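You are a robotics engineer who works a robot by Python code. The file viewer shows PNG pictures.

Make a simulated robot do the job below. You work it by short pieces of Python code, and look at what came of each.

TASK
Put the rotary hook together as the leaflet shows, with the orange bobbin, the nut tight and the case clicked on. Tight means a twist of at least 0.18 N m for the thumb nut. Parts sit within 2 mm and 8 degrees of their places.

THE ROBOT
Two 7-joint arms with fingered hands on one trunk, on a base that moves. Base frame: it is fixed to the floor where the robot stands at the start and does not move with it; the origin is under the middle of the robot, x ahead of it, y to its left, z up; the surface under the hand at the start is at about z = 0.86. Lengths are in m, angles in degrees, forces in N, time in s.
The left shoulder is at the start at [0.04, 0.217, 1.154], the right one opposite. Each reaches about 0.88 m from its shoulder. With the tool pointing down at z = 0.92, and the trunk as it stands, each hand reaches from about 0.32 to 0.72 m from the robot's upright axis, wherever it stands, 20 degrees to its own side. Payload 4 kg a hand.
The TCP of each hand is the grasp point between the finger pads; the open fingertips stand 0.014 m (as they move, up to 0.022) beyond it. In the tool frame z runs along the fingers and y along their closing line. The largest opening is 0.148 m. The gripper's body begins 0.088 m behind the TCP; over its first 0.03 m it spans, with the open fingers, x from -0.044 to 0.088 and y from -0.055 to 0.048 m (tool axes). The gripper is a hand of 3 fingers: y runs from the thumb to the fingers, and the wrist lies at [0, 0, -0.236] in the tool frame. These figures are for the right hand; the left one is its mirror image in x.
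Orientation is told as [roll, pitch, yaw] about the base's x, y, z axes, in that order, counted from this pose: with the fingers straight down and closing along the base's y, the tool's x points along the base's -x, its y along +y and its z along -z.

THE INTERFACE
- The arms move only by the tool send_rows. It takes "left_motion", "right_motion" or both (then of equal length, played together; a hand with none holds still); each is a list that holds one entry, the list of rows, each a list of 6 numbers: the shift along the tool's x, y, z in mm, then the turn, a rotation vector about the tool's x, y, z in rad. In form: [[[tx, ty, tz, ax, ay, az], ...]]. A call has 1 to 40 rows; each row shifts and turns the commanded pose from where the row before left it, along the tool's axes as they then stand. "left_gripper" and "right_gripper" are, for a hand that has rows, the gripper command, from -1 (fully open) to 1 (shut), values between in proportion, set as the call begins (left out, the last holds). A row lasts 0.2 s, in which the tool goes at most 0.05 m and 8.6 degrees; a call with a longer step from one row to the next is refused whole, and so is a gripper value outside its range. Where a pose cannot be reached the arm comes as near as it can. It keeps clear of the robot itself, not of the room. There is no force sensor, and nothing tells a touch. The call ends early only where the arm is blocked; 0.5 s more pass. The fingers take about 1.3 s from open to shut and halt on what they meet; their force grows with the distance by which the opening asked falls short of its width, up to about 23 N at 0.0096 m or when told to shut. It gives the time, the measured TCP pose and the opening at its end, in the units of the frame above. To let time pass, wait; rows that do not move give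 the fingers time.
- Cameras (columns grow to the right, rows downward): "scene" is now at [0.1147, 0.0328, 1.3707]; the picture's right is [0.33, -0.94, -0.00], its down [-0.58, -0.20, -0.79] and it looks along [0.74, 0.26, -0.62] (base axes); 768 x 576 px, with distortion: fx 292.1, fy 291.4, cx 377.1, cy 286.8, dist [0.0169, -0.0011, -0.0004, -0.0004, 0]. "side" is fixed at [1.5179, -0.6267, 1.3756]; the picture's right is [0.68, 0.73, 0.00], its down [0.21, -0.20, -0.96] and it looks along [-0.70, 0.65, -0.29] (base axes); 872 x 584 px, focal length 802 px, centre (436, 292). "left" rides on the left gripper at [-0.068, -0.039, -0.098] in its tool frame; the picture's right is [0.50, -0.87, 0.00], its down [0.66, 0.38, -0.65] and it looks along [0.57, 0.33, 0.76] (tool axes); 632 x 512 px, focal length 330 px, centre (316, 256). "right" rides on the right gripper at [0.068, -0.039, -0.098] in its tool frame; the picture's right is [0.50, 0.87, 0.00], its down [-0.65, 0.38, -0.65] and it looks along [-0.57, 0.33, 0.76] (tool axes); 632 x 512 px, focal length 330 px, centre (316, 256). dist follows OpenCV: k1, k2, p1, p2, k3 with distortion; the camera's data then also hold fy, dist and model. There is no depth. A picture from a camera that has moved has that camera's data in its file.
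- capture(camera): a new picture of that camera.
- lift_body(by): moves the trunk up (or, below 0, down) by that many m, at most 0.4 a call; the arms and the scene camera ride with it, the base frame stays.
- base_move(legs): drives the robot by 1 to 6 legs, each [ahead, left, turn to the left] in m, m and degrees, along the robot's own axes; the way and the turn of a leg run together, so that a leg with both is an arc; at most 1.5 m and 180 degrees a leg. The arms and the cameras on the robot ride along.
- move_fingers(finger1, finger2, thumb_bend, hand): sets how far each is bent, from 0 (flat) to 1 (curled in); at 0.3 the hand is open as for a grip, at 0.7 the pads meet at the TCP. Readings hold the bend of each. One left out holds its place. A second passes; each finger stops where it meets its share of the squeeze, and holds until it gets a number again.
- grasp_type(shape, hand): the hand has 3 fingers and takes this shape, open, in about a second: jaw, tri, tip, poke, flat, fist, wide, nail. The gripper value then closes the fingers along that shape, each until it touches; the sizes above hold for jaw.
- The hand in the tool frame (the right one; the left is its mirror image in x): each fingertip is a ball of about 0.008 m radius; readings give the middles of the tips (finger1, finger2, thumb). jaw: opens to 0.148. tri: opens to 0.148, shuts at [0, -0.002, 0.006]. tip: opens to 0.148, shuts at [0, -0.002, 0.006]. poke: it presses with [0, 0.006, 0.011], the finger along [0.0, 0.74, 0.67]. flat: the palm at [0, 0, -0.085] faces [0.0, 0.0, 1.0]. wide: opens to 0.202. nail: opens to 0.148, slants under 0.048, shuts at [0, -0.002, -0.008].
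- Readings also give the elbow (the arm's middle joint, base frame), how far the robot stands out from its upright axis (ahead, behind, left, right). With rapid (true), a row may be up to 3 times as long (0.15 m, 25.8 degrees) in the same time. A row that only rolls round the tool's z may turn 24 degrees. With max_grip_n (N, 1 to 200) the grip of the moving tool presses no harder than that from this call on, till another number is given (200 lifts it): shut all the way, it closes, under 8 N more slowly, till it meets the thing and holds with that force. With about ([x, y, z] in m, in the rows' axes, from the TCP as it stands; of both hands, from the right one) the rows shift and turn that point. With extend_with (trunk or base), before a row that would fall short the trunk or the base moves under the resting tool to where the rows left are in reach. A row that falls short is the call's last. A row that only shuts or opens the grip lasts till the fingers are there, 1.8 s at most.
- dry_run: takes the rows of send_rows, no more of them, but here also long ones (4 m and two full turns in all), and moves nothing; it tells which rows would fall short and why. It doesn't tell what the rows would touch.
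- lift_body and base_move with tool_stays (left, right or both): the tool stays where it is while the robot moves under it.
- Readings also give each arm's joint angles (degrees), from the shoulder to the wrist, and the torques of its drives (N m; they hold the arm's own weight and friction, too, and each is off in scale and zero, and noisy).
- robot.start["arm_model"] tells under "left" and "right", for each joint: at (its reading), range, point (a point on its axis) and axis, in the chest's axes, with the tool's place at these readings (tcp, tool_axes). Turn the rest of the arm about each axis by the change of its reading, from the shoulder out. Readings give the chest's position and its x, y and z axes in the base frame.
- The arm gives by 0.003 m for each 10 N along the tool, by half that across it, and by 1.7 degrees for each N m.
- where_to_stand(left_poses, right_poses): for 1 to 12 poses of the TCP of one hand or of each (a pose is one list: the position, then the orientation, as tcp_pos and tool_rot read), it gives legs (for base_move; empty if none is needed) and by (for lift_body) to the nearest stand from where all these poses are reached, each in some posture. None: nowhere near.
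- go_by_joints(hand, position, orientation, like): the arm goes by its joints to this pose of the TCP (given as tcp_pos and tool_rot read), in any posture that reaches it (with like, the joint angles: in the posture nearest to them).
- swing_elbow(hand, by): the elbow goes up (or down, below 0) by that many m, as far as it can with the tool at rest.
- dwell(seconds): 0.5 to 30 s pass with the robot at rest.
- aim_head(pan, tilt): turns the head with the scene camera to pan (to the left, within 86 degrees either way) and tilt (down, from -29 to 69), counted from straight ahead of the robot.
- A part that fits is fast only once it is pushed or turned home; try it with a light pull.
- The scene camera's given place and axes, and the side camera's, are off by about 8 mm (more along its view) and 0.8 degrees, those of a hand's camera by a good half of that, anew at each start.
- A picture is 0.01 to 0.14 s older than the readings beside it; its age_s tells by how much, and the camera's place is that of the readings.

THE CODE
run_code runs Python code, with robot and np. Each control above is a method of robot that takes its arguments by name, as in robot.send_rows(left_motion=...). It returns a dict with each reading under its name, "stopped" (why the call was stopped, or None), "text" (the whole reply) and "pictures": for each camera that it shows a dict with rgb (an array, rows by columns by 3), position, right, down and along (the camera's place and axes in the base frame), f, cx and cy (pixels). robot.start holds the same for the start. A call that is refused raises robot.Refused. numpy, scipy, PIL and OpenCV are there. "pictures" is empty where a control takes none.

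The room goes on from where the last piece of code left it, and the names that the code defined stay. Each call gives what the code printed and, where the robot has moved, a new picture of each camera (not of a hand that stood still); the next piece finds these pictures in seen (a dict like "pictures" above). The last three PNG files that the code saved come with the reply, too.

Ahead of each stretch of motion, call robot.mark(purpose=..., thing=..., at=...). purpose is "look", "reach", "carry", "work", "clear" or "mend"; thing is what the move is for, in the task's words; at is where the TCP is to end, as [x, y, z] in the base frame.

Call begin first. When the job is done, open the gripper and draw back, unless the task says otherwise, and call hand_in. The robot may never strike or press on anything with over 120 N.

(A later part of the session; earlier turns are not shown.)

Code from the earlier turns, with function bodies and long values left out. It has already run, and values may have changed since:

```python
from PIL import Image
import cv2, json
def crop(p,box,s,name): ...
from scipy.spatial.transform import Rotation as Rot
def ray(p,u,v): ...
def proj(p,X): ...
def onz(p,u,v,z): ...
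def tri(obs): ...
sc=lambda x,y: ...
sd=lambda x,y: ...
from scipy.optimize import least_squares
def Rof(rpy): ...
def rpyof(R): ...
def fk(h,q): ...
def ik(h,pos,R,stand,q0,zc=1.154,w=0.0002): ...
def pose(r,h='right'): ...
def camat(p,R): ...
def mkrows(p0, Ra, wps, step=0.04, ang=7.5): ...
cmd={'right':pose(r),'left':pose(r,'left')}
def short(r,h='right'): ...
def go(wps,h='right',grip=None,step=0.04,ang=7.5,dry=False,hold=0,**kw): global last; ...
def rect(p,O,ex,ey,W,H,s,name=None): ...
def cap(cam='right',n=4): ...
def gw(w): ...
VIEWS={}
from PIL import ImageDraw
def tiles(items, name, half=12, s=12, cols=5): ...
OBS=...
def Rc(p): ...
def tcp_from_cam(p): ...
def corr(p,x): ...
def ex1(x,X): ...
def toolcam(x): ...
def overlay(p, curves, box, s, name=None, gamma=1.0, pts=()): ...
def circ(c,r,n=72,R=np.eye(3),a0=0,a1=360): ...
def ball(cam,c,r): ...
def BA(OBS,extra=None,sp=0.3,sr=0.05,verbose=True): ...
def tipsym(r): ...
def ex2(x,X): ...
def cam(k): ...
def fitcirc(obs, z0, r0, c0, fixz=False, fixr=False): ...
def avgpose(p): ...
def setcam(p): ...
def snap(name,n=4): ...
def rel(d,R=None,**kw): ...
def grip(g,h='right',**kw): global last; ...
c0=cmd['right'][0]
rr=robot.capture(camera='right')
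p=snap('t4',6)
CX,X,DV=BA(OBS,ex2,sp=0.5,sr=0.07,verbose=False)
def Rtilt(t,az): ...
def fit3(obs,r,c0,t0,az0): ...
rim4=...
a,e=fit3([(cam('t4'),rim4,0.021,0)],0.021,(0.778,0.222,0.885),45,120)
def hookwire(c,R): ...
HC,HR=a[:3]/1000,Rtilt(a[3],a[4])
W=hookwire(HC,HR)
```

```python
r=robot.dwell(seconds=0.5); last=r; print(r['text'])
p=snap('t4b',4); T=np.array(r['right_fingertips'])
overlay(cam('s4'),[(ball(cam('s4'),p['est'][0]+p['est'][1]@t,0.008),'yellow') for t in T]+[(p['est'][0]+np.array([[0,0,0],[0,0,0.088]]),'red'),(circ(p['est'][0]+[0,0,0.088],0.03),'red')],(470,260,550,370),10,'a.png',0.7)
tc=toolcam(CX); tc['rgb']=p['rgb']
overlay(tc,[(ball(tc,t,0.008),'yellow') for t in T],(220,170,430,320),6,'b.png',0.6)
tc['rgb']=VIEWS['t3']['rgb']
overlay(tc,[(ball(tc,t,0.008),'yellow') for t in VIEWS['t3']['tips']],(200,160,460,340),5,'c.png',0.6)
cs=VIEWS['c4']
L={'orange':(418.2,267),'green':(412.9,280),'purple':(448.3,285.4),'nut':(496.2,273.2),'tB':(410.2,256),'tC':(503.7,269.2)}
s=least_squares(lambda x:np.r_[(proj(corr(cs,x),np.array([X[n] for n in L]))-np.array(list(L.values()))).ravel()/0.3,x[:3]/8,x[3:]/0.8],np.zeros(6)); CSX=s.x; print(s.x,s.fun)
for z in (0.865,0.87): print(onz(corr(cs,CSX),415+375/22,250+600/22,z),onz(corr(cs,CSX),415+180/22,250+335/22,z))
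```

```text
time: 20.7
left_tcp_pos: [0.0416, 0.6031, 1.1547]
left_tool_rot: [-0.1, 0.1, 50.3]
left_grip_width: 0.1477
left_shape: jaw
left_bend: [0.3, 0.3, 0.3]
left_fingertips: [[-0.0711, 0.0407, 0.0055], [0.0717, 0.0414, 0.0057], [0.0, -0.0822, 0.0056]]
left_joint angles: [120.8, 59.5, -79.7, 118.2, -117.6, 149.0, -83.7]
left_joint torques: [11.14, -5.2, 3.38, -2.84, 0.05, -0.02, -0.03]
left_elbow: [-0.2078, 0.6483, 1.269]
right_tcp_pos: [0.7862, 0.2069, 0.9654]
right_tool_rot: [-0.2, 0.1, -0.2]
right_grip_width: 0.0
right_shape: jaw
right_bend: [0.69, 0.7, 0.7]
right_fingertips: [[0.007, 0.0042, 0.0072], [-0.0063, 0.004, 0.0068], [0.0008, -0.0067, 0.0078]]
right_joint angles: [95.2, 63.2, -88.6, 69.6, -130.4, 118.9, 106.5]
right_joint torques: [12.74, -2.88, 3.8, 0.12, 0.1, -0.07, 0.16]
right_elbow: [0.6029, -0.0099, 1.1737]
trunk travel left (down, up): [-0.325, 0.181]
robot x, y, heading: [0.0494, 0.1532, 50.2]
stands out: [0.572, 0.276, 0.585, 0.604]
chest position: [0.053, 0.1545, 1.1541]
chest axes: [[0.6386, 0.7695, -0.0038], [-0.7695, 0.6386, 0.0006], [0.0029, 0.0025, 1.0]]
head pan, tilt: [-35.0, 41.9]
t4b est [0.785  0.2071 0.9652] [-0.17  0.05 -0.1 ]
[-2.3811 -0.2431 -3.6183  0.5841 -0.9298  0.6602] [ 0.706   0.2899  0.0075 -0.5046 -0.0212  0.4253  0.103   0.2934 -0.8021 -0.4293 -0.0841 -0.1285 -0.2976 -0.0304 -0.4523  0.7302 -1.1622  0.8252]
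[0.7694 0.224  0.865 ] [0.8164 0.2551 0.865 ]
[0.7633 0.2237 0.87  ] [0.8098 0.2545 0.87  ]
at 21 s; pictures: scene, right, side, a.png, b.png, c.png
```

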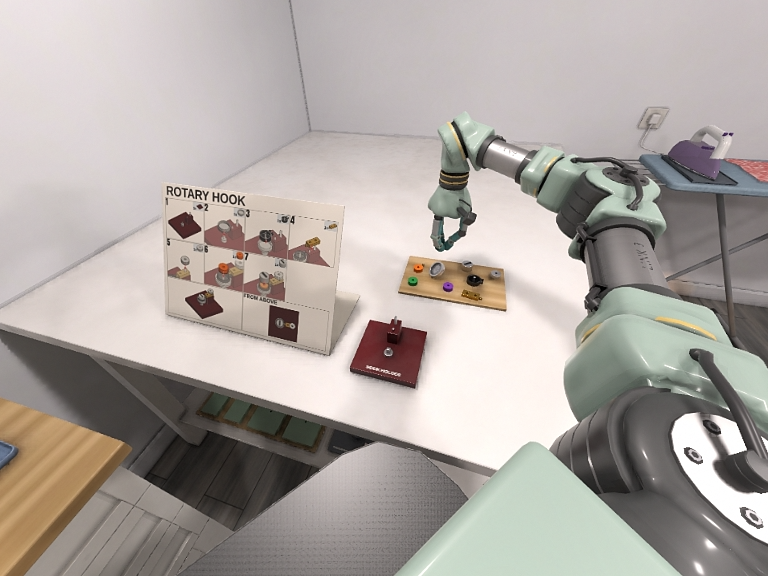

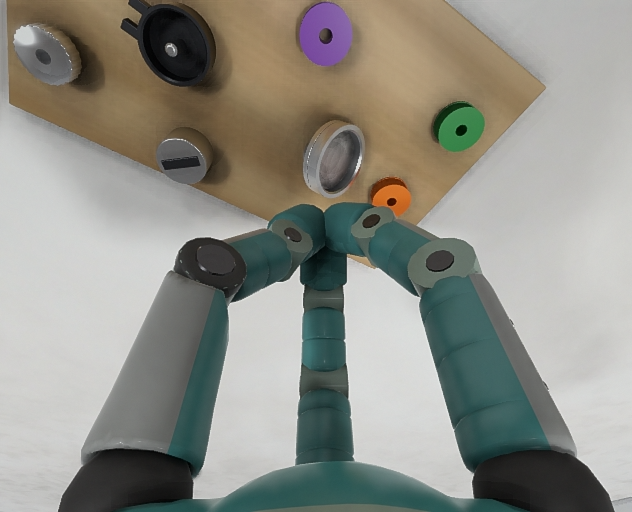

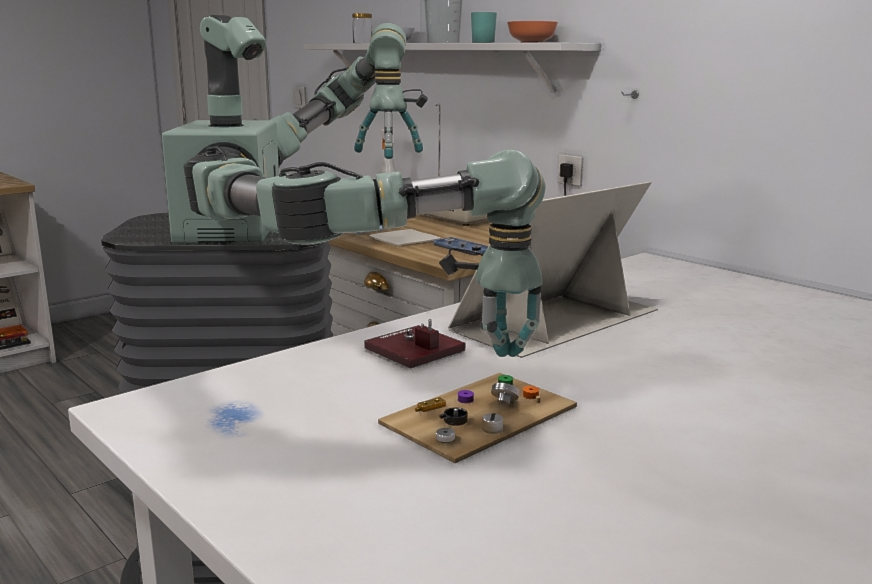

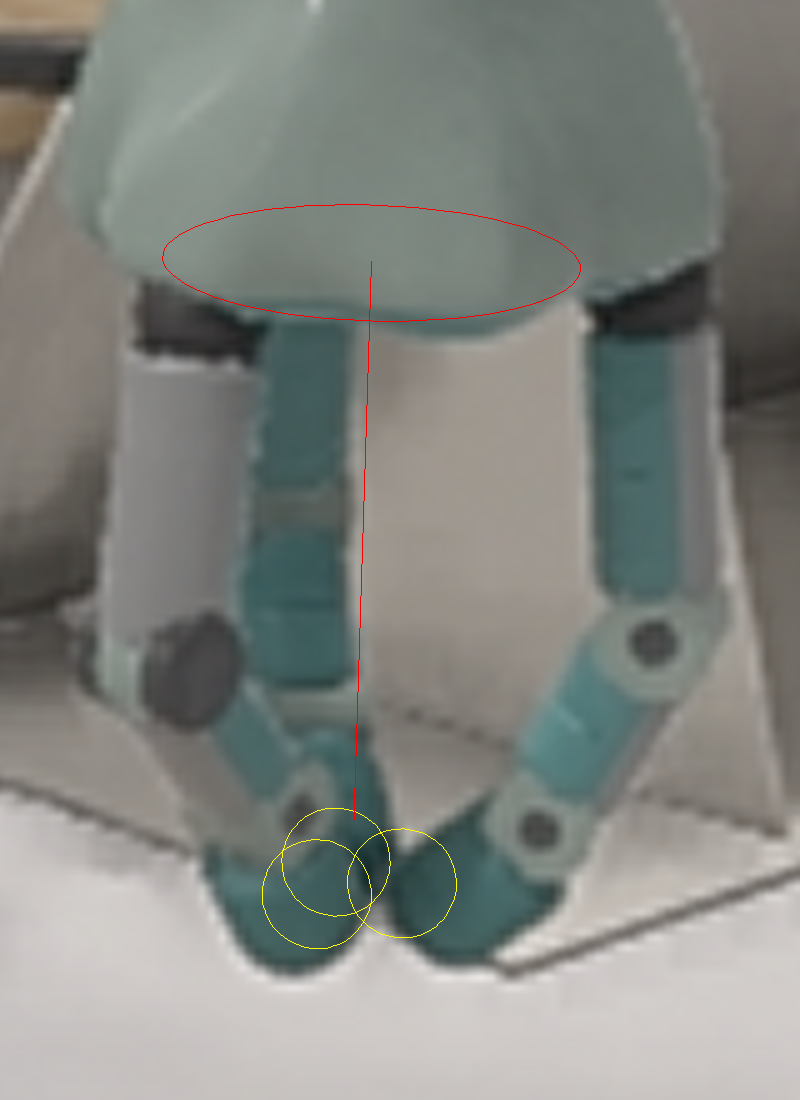

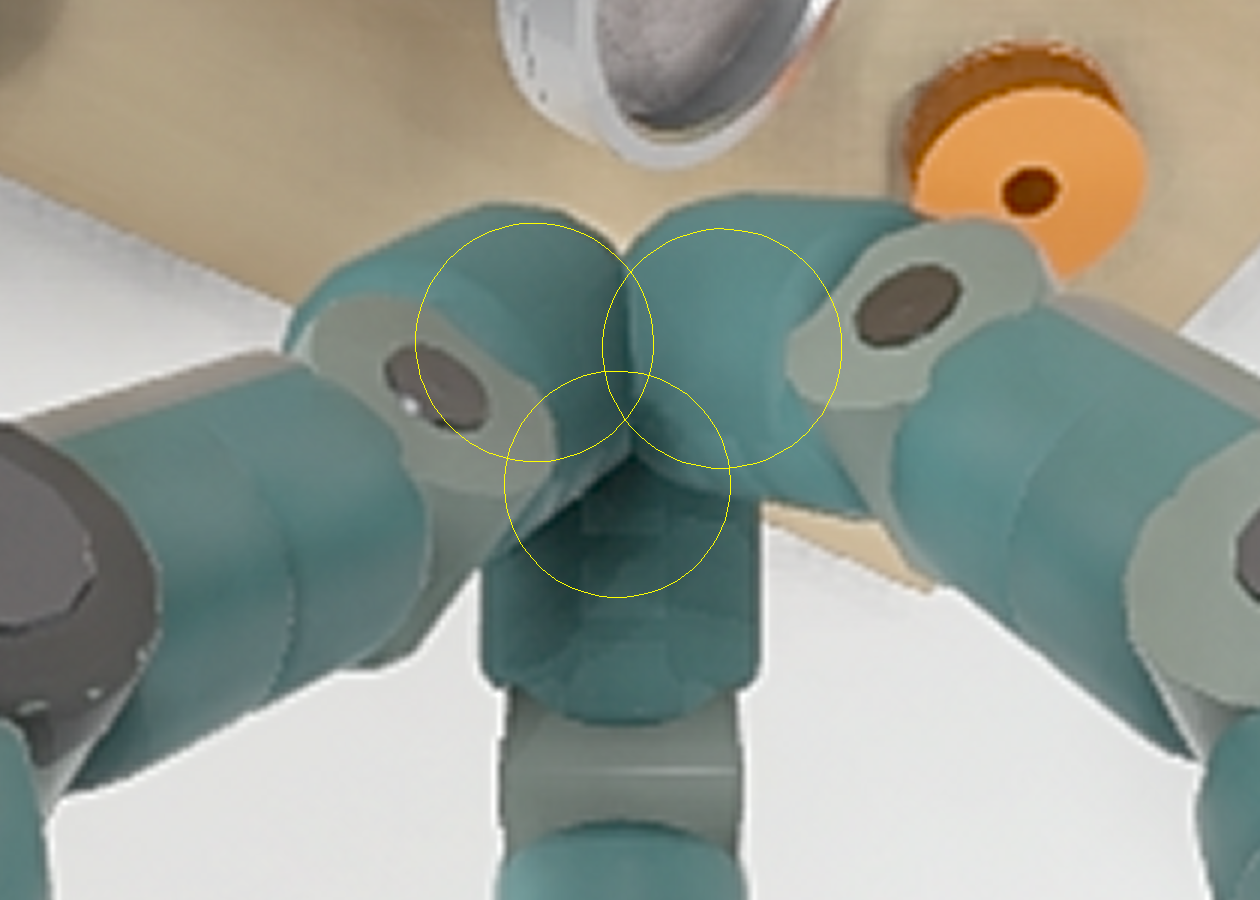

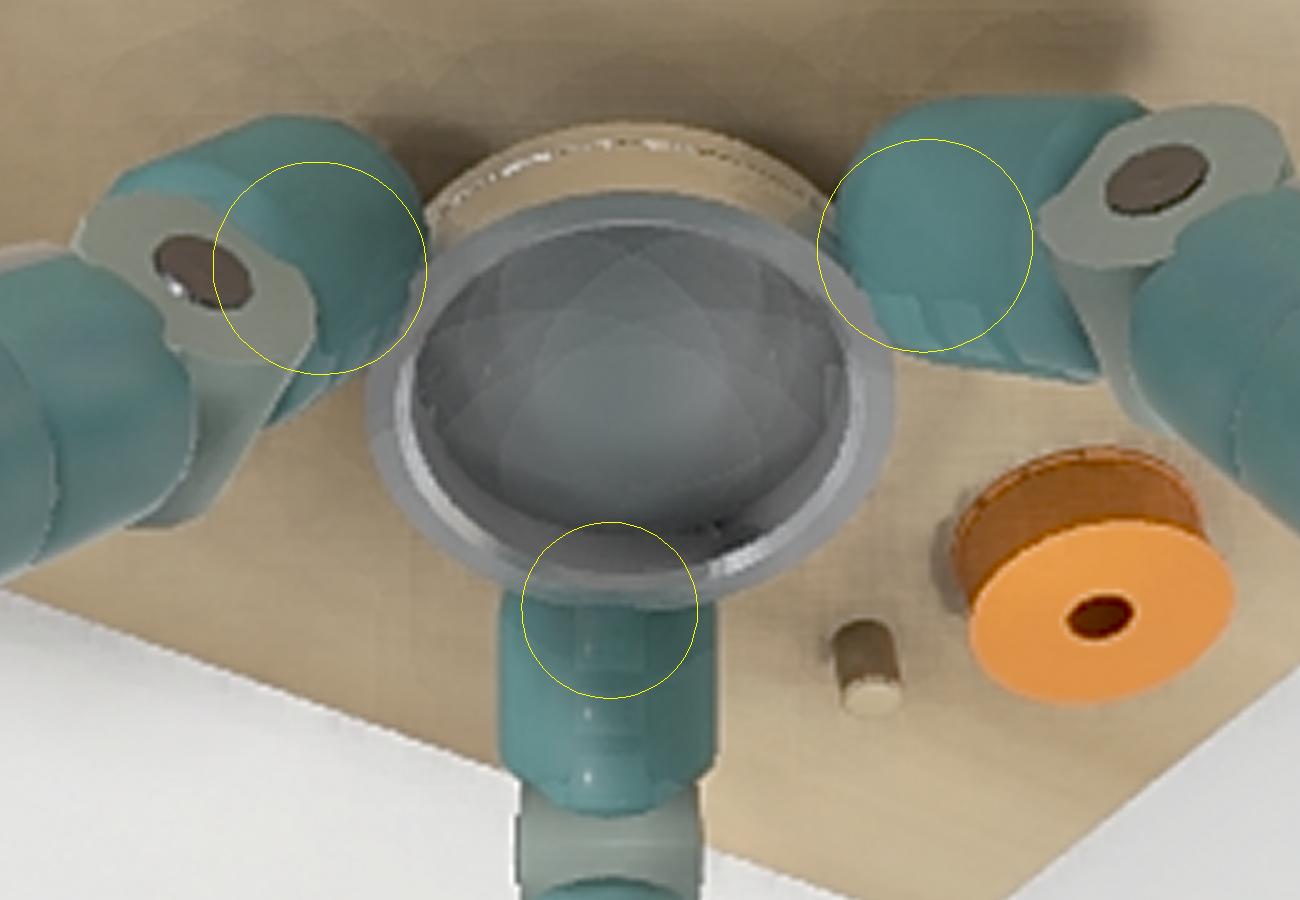

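```python
az=np.radians(119.6); ux=np.array([np.cos(az),np.sin(az),0])
PV=HC-HR[:,2]*0.0225+HR@ (0.009*ux); PV[2]=0.8655; print(PV)
OFF=cmd['right'][0]-VIEWS['t4b']['est'][0]; print('off',OFF)
def tcp_for(Xmm,z): 
    q=PV+ux*Xmm/1000+np.array([0,0.041,0]); q[2]=z; return q+OFF
Rz0=cmd['right'][1]
robot.mark(purpose="mend",thing="hook cup",at=(tcp_for(-10,0.9105)-OFF).round(4).tolist())
go([(tcp_for(15,0.94),Rz0,0.015),(tcp_for(13,0.9105),Rz0,0.012)],grip=gw(0.066))
p=snap('t5',2); crop(p,(180,120,440,340),5,'a.png')
crop(cap('side'),(460,340,570,430),10,'b.png')
```

```text
[0.784  0.2096 0.8655]
off [ 0.0015 -0.0013  0.0017]
t 23.3 stopped None tcp [0.7757, 0.2611, 0.9125] [-0.2, 0.1, -0.2] w 0.0655 bend [0.52, 0.52, 0.52]
  cmd [0.7791 0.2606 0.9122] [-0.  0. -0.] q [87.0, 56.6, -85.3, 66.6, -128.9, 111.4, 113.9] tau [13.79, -0.27, 4.15, 0.23, 0.17, -0.17, 0.2]
  tips [[0.035, 0.0206, 0.0062], [-0.0349, 0.0198, 0.0058], [-0.0004, -0.0409, 0.0059]] chest [0.0531, 0.1548, 1.1541]
t5 est [0.7763 0.2616 0.912 ] [-0.19  0.   -0.13]
at 23 s; pictures: scene, right, side, a.png, b.png
```

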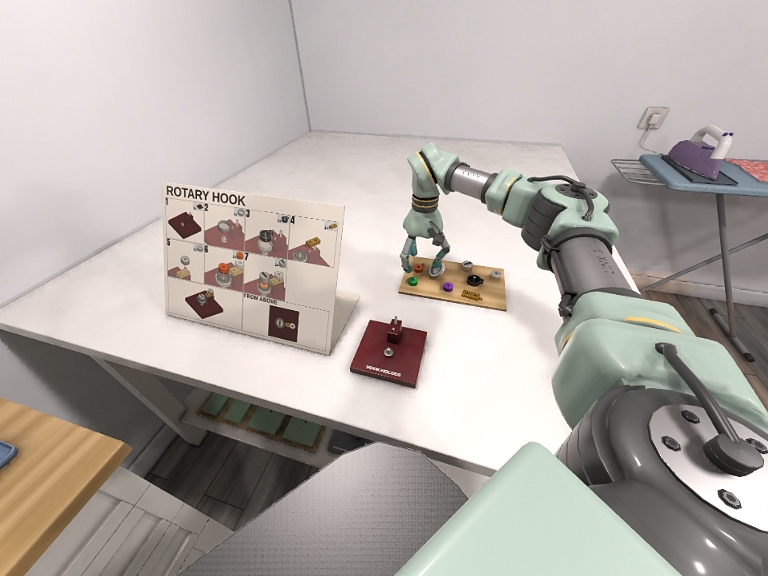

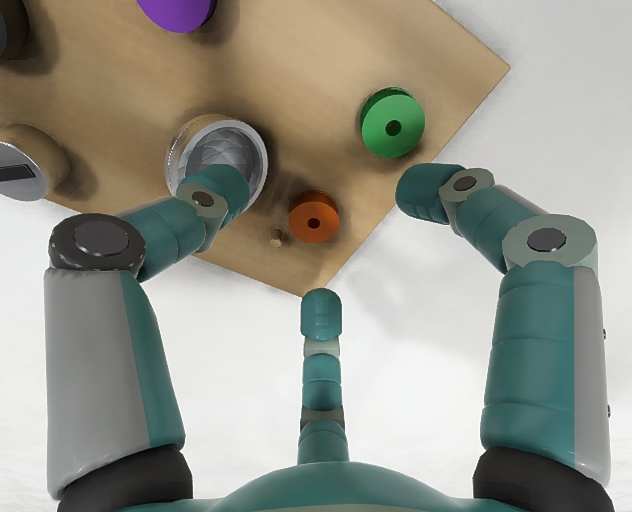

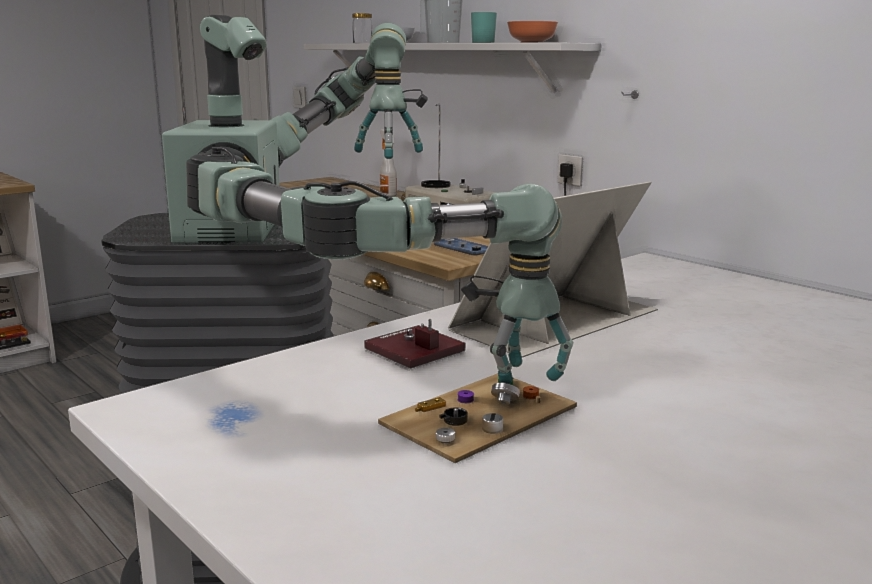

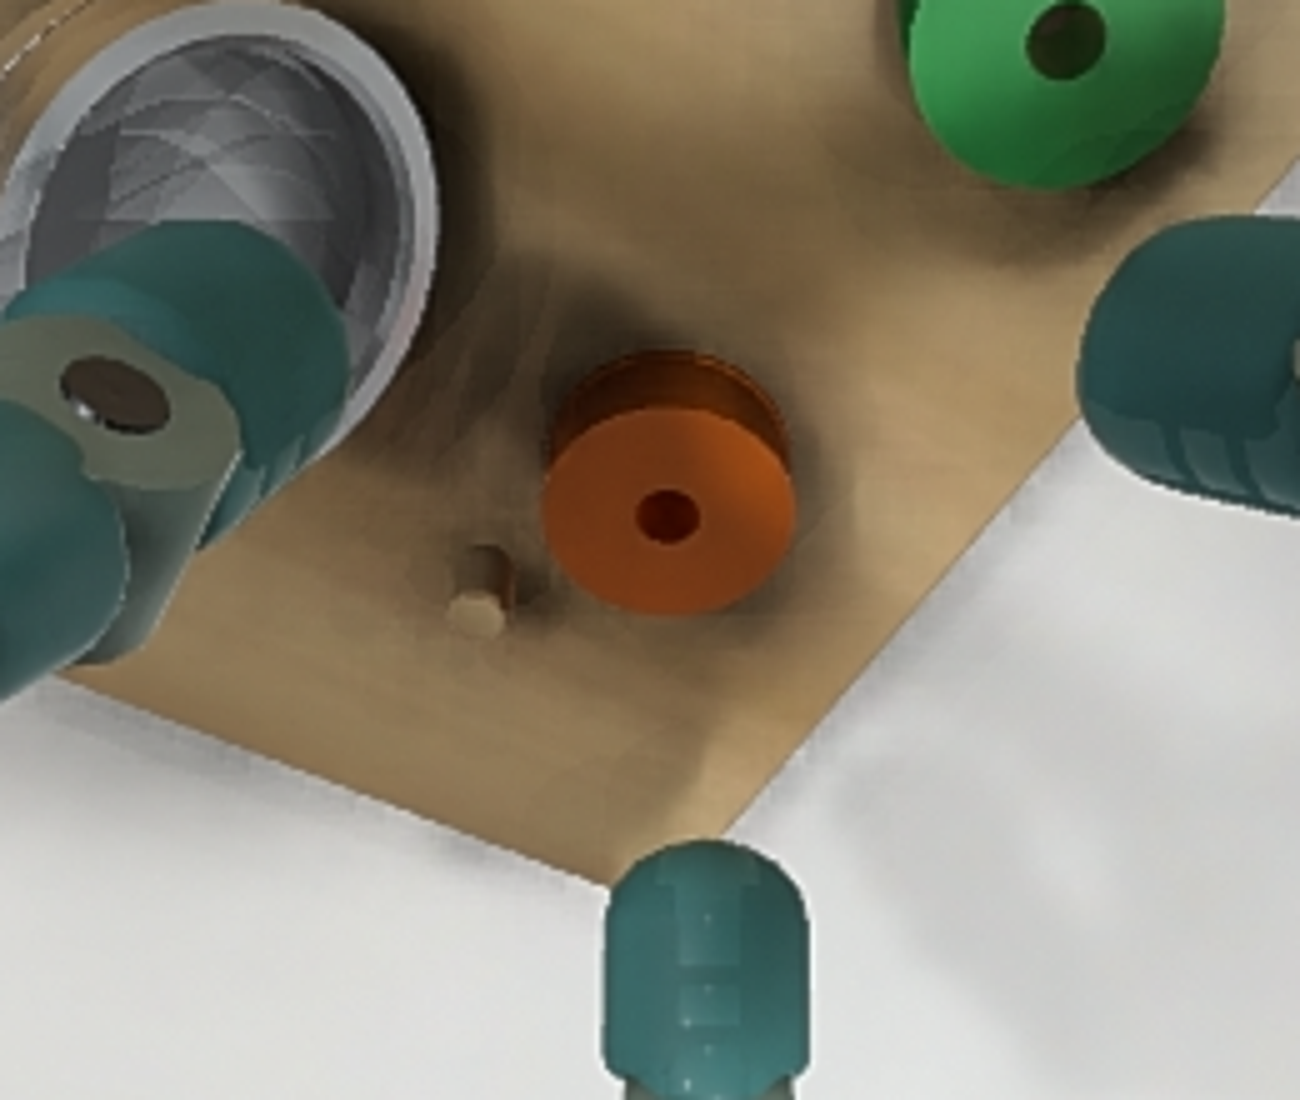

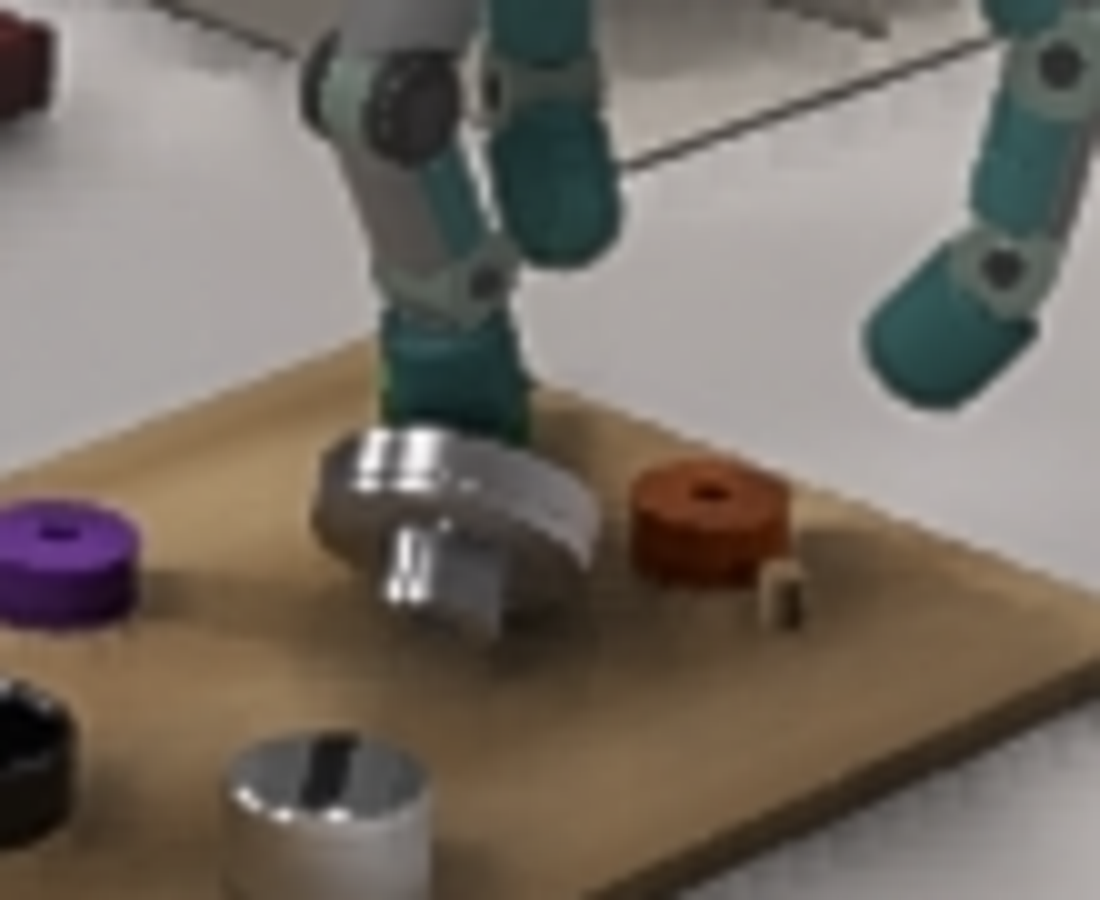

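```python
VIEWS['s5']=cap('side',20)
def stretch(p,lo,hi):
    q=dict(p); q['rgb']=np.clip((p['rgb'].astype(float)-lo)/(hi-lo)*255,0,255).astype(np.uint8); return q
ims=[overlay(stretch(cam(k),30,130),cv,(494,392,516,410),36) for k,cv in (('s5',[]),('s5',W[2:3]),('s4',[]))]
o=Image.new('RGB',(ims[0].width*2,ims[0].height*2))
for i,im in enumerate(ims): o.paste(im,((i%2)*im.width,(i//2)*im.height))
o.save('a.png')
```

```text
at 23 s; pictures: a.png
```

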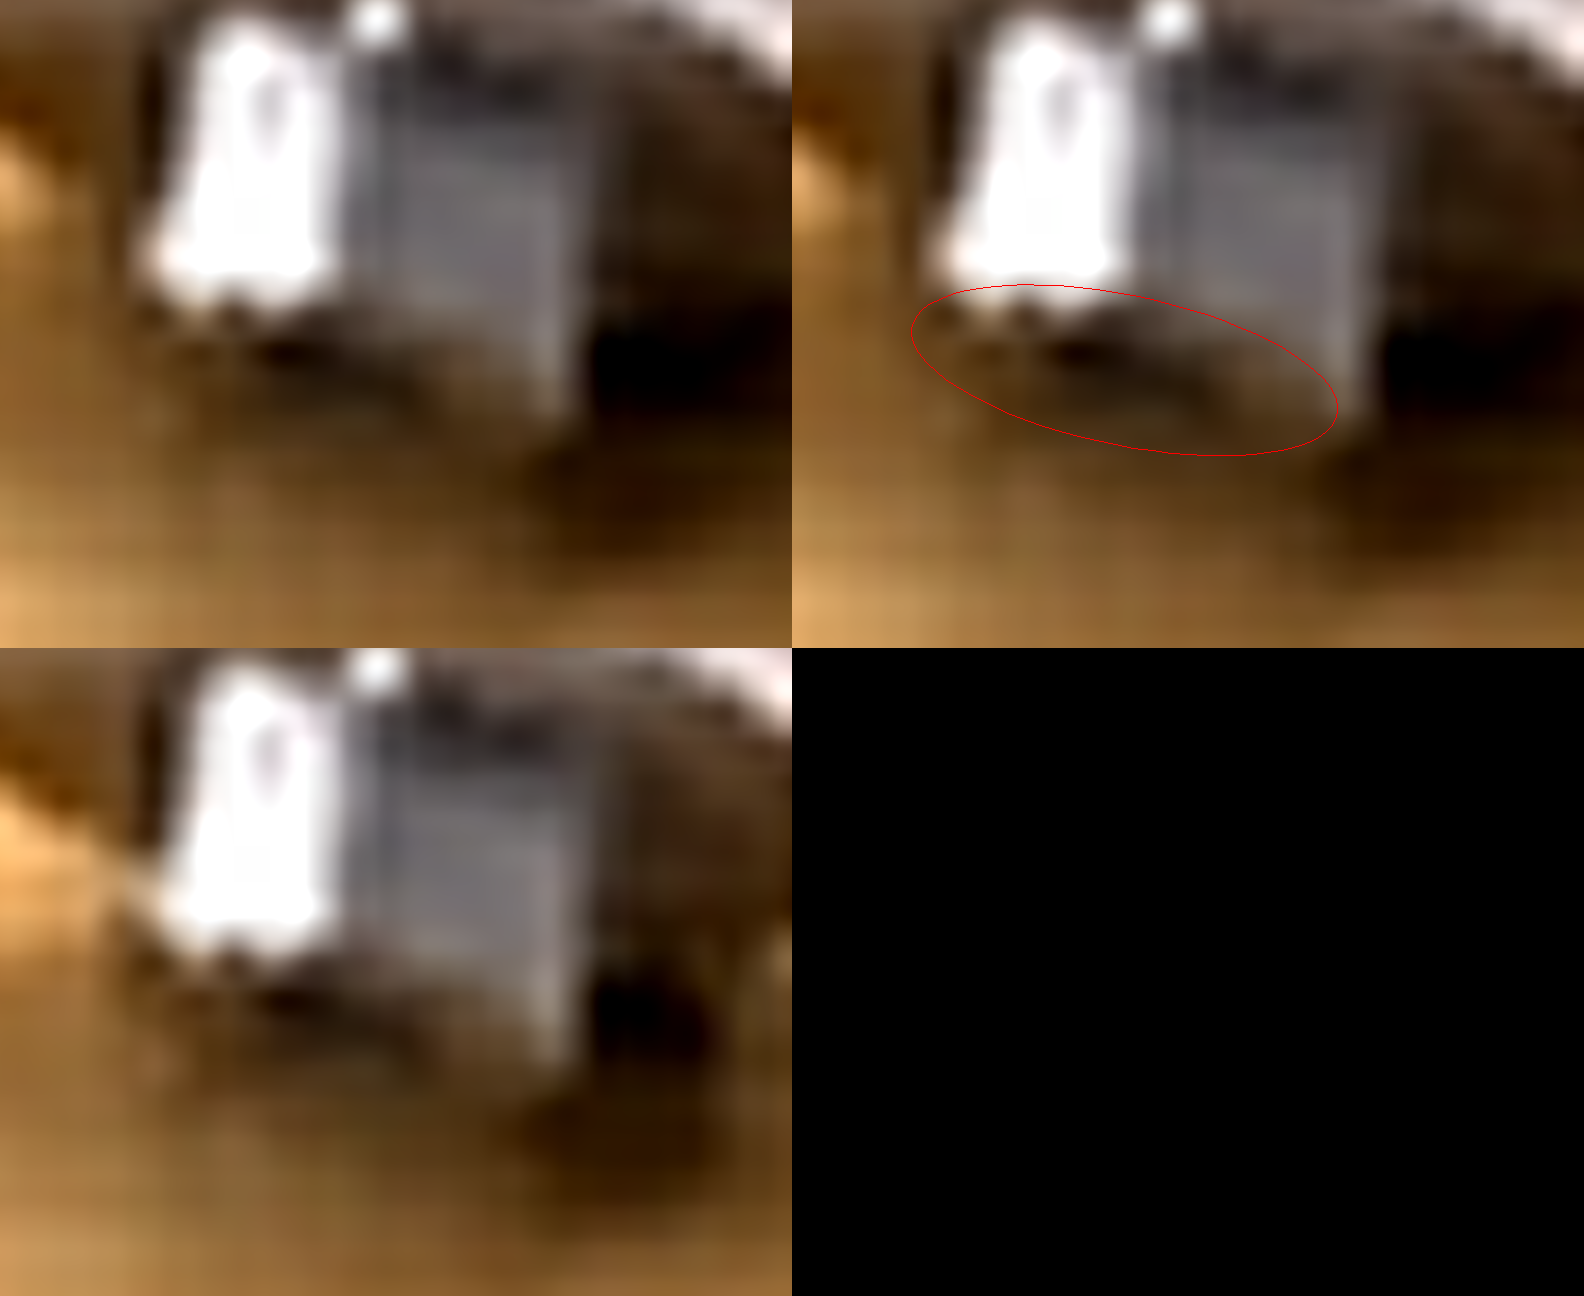

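```python
def rect(p,O,ex,ey,W,H,s,name=None):
    u,v=np.meshgrid((np.arange(int(W*s))+.5)/s,(np.arange(int(H*s))+.5)/s)
    Xw=np.array(O)+u[...,None]*np.array(ex)+v[...,None]*np.array(ey)
    uv=proj(p,Xw.reshape(-1,3)).reshape(u.shape+(2,)).astype(np.float32)-0.5
    im=cv2.remap(p['rgb'],uv[...,0],uv[...,1],cv2.INTER_CUBIC)
    if name: Image.fromarray(im).save(name)
    return im
def top(p,c,half,z=None,s=20000,name=None,gamma=1):
    # top view, x to the right, y up
    c=np.array(c,float); 
    if z is not None: c=np.r_[c[:2],z]
    im=rect(p,c+[-half,half,0],[1,0,0],[0,-1,0],2*half,2*half,s)
    im=Image.fromarray((255*(im/255.)**gamma).astype(np.uint8)); d=ImageDraw.Draw(im); n=im.width
    for k in range(-int(half*200),int(half*200)+1):
        q=n/2+k*0.005*s; d.line([q,0,q,8],fill='cyan'); d.line([0,q,8,q],fill='cyan')
    d.line([n/2-6,n/2,n/2+6,n/2],fill='cyan'); d.line([n/2,n/2-6,n/2,n/2+6],fill='cyan')
    if name: im.save(name)
    return im
def side_by_side(ims,name,cols=None):
    cols=cols or len(ims); w=max(i.width for i in ims); h=max(i.height for i in ims)
    o=Image.new('RGB',(w*cols,h*((len(ims)+cols-1)//cols)))
    for i,im in enumerate(ims): o.paste(im,((i%cols)*w,(i//cols)*h))
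    o.save(name)
hb=HC-HR[:,2]*0.0225
ims=[Image.fromarray(rect(stretch(cam(k),35,85),hb+HR@np.array([-.012,.012,0]),HR[:,0],-HR[:,1],0.024,0.024,25000)) for k in('s5','s4')]
side_by_side(ims,'a.png')
side_by_side([top(cam('h1'),X['shaft'],0.015,z,s=20000) for z in(0.8953,0.885,0.876)],'b.png')
print(X['shaft'])
crop(VIEWS['s5'],(395,312,445,352),24,'c.png')
```

```text
[0.492  0.2752 0.8953]
at 23 s; pictures: a.png, b.png, c.png
```

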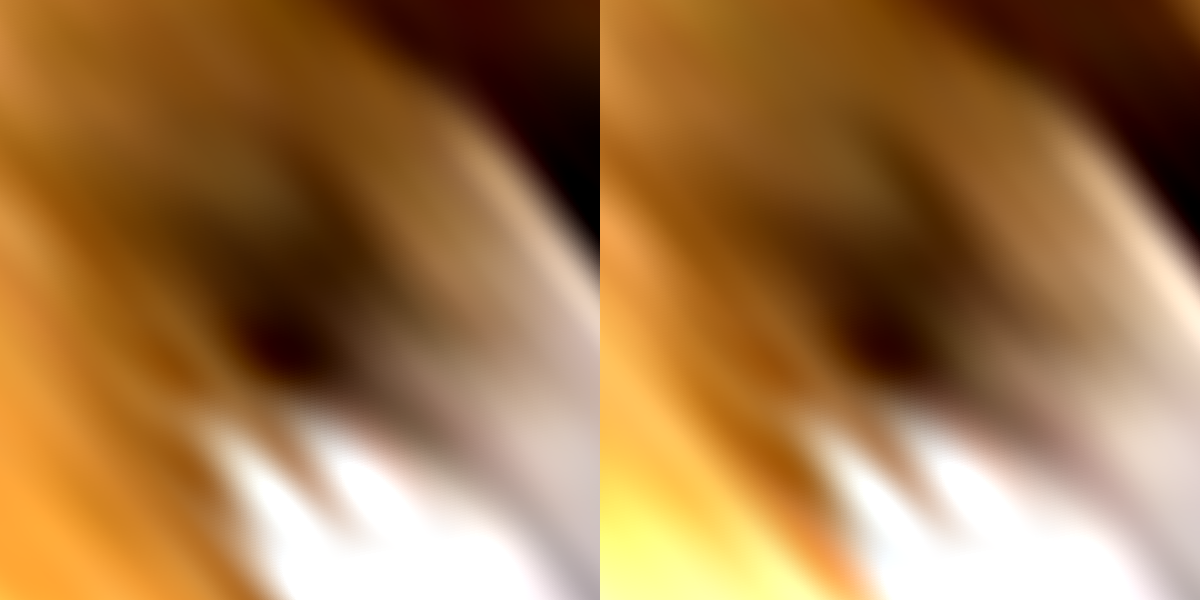

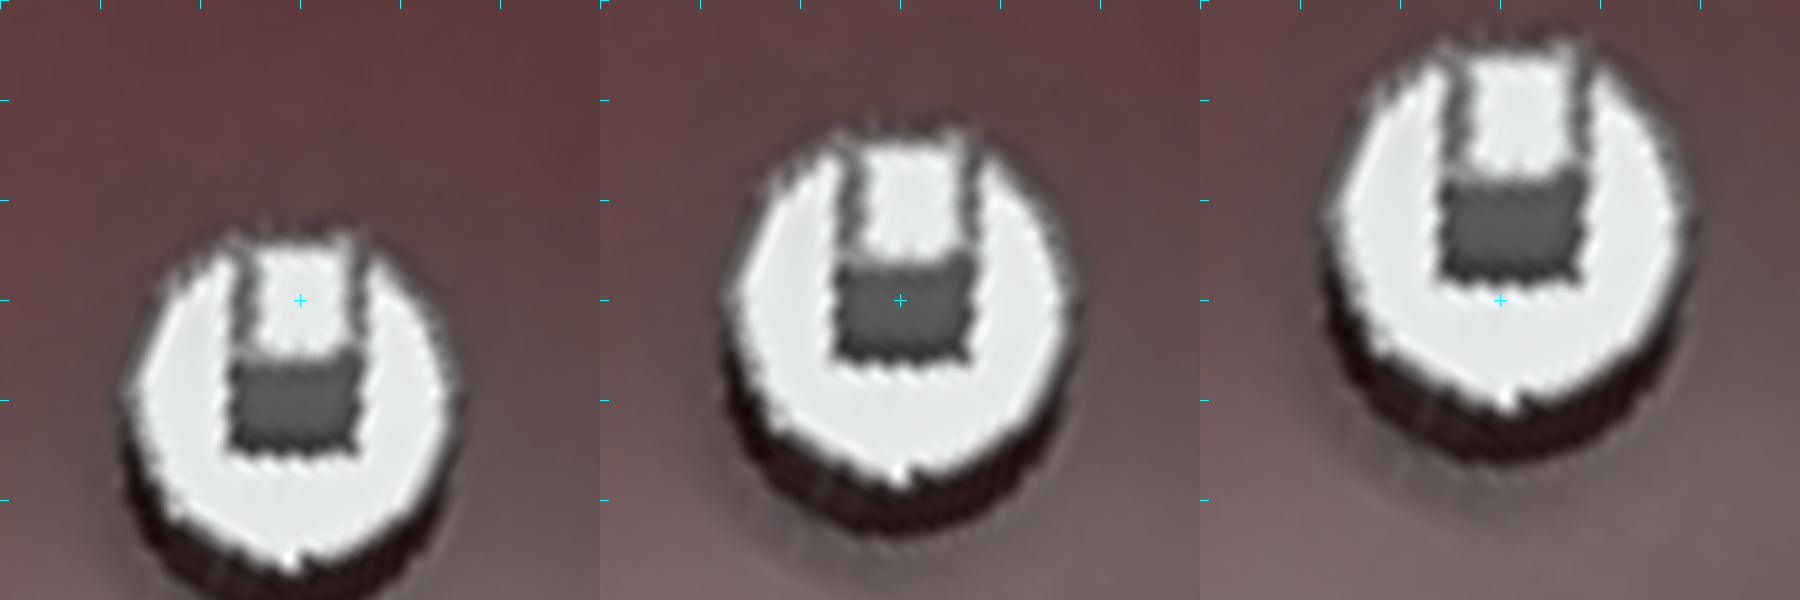

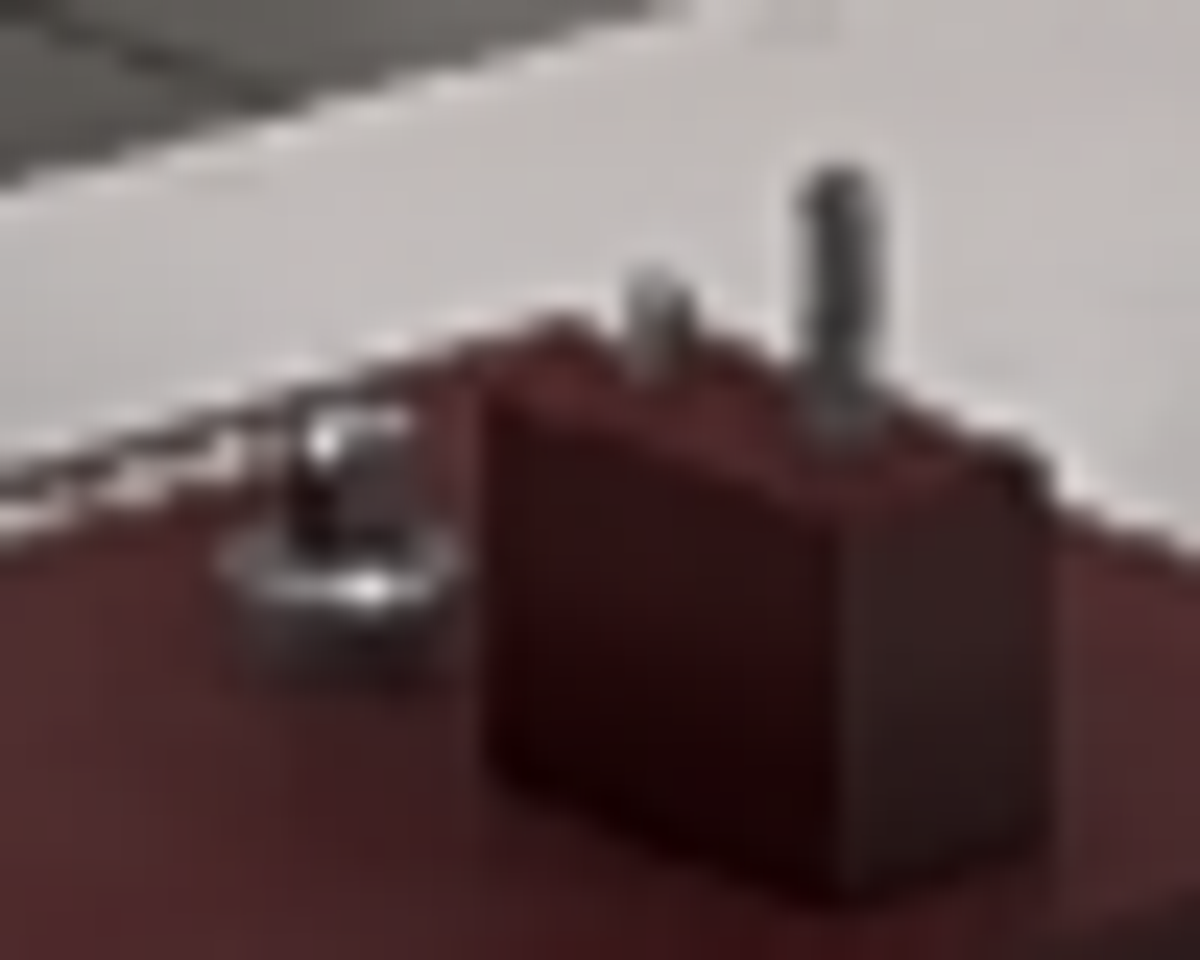

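```python
go([(tcp_for(3,0.9095),Rz0,0.006),(tcp_for(-11,0.9085),Rz0,0.0035)],hold=2)
p=snap('t6',3); crop(p,(150,100,410,320),5,'a.png')
crop(cap('side'),(460,340,570,430),10,'b.png')
```

```text
t 25.2 stopped None tcp [0.7893, 0.2406, 0.9097] [-0.2, 0.1, -0.2] w 0.0655 bend [0.52, 0.52, 0.52]
  cmd [0.7909 0.2397 0.9102] [-0.  0.  0.] q [86.9, 58.3, -85.5, 64.7, -128.4, 110.8, 110.7] tau [14.24, 0.0, 3.72, -0.28, 0.09, -0.12, 0.12]
  tips [[0.035, 0.0206, 0.0062], [-0.0349, 0.0198, 0.0058], [-0.0004, -0.0409, 0.0059]] chest [0.053, 0.1547, 1.1541]
t6 est [0.7893 0.24   0.9101] [-0.23  0.   -0.11]
at 25 s; pictures: scene, right, side, a.png, b.png
```

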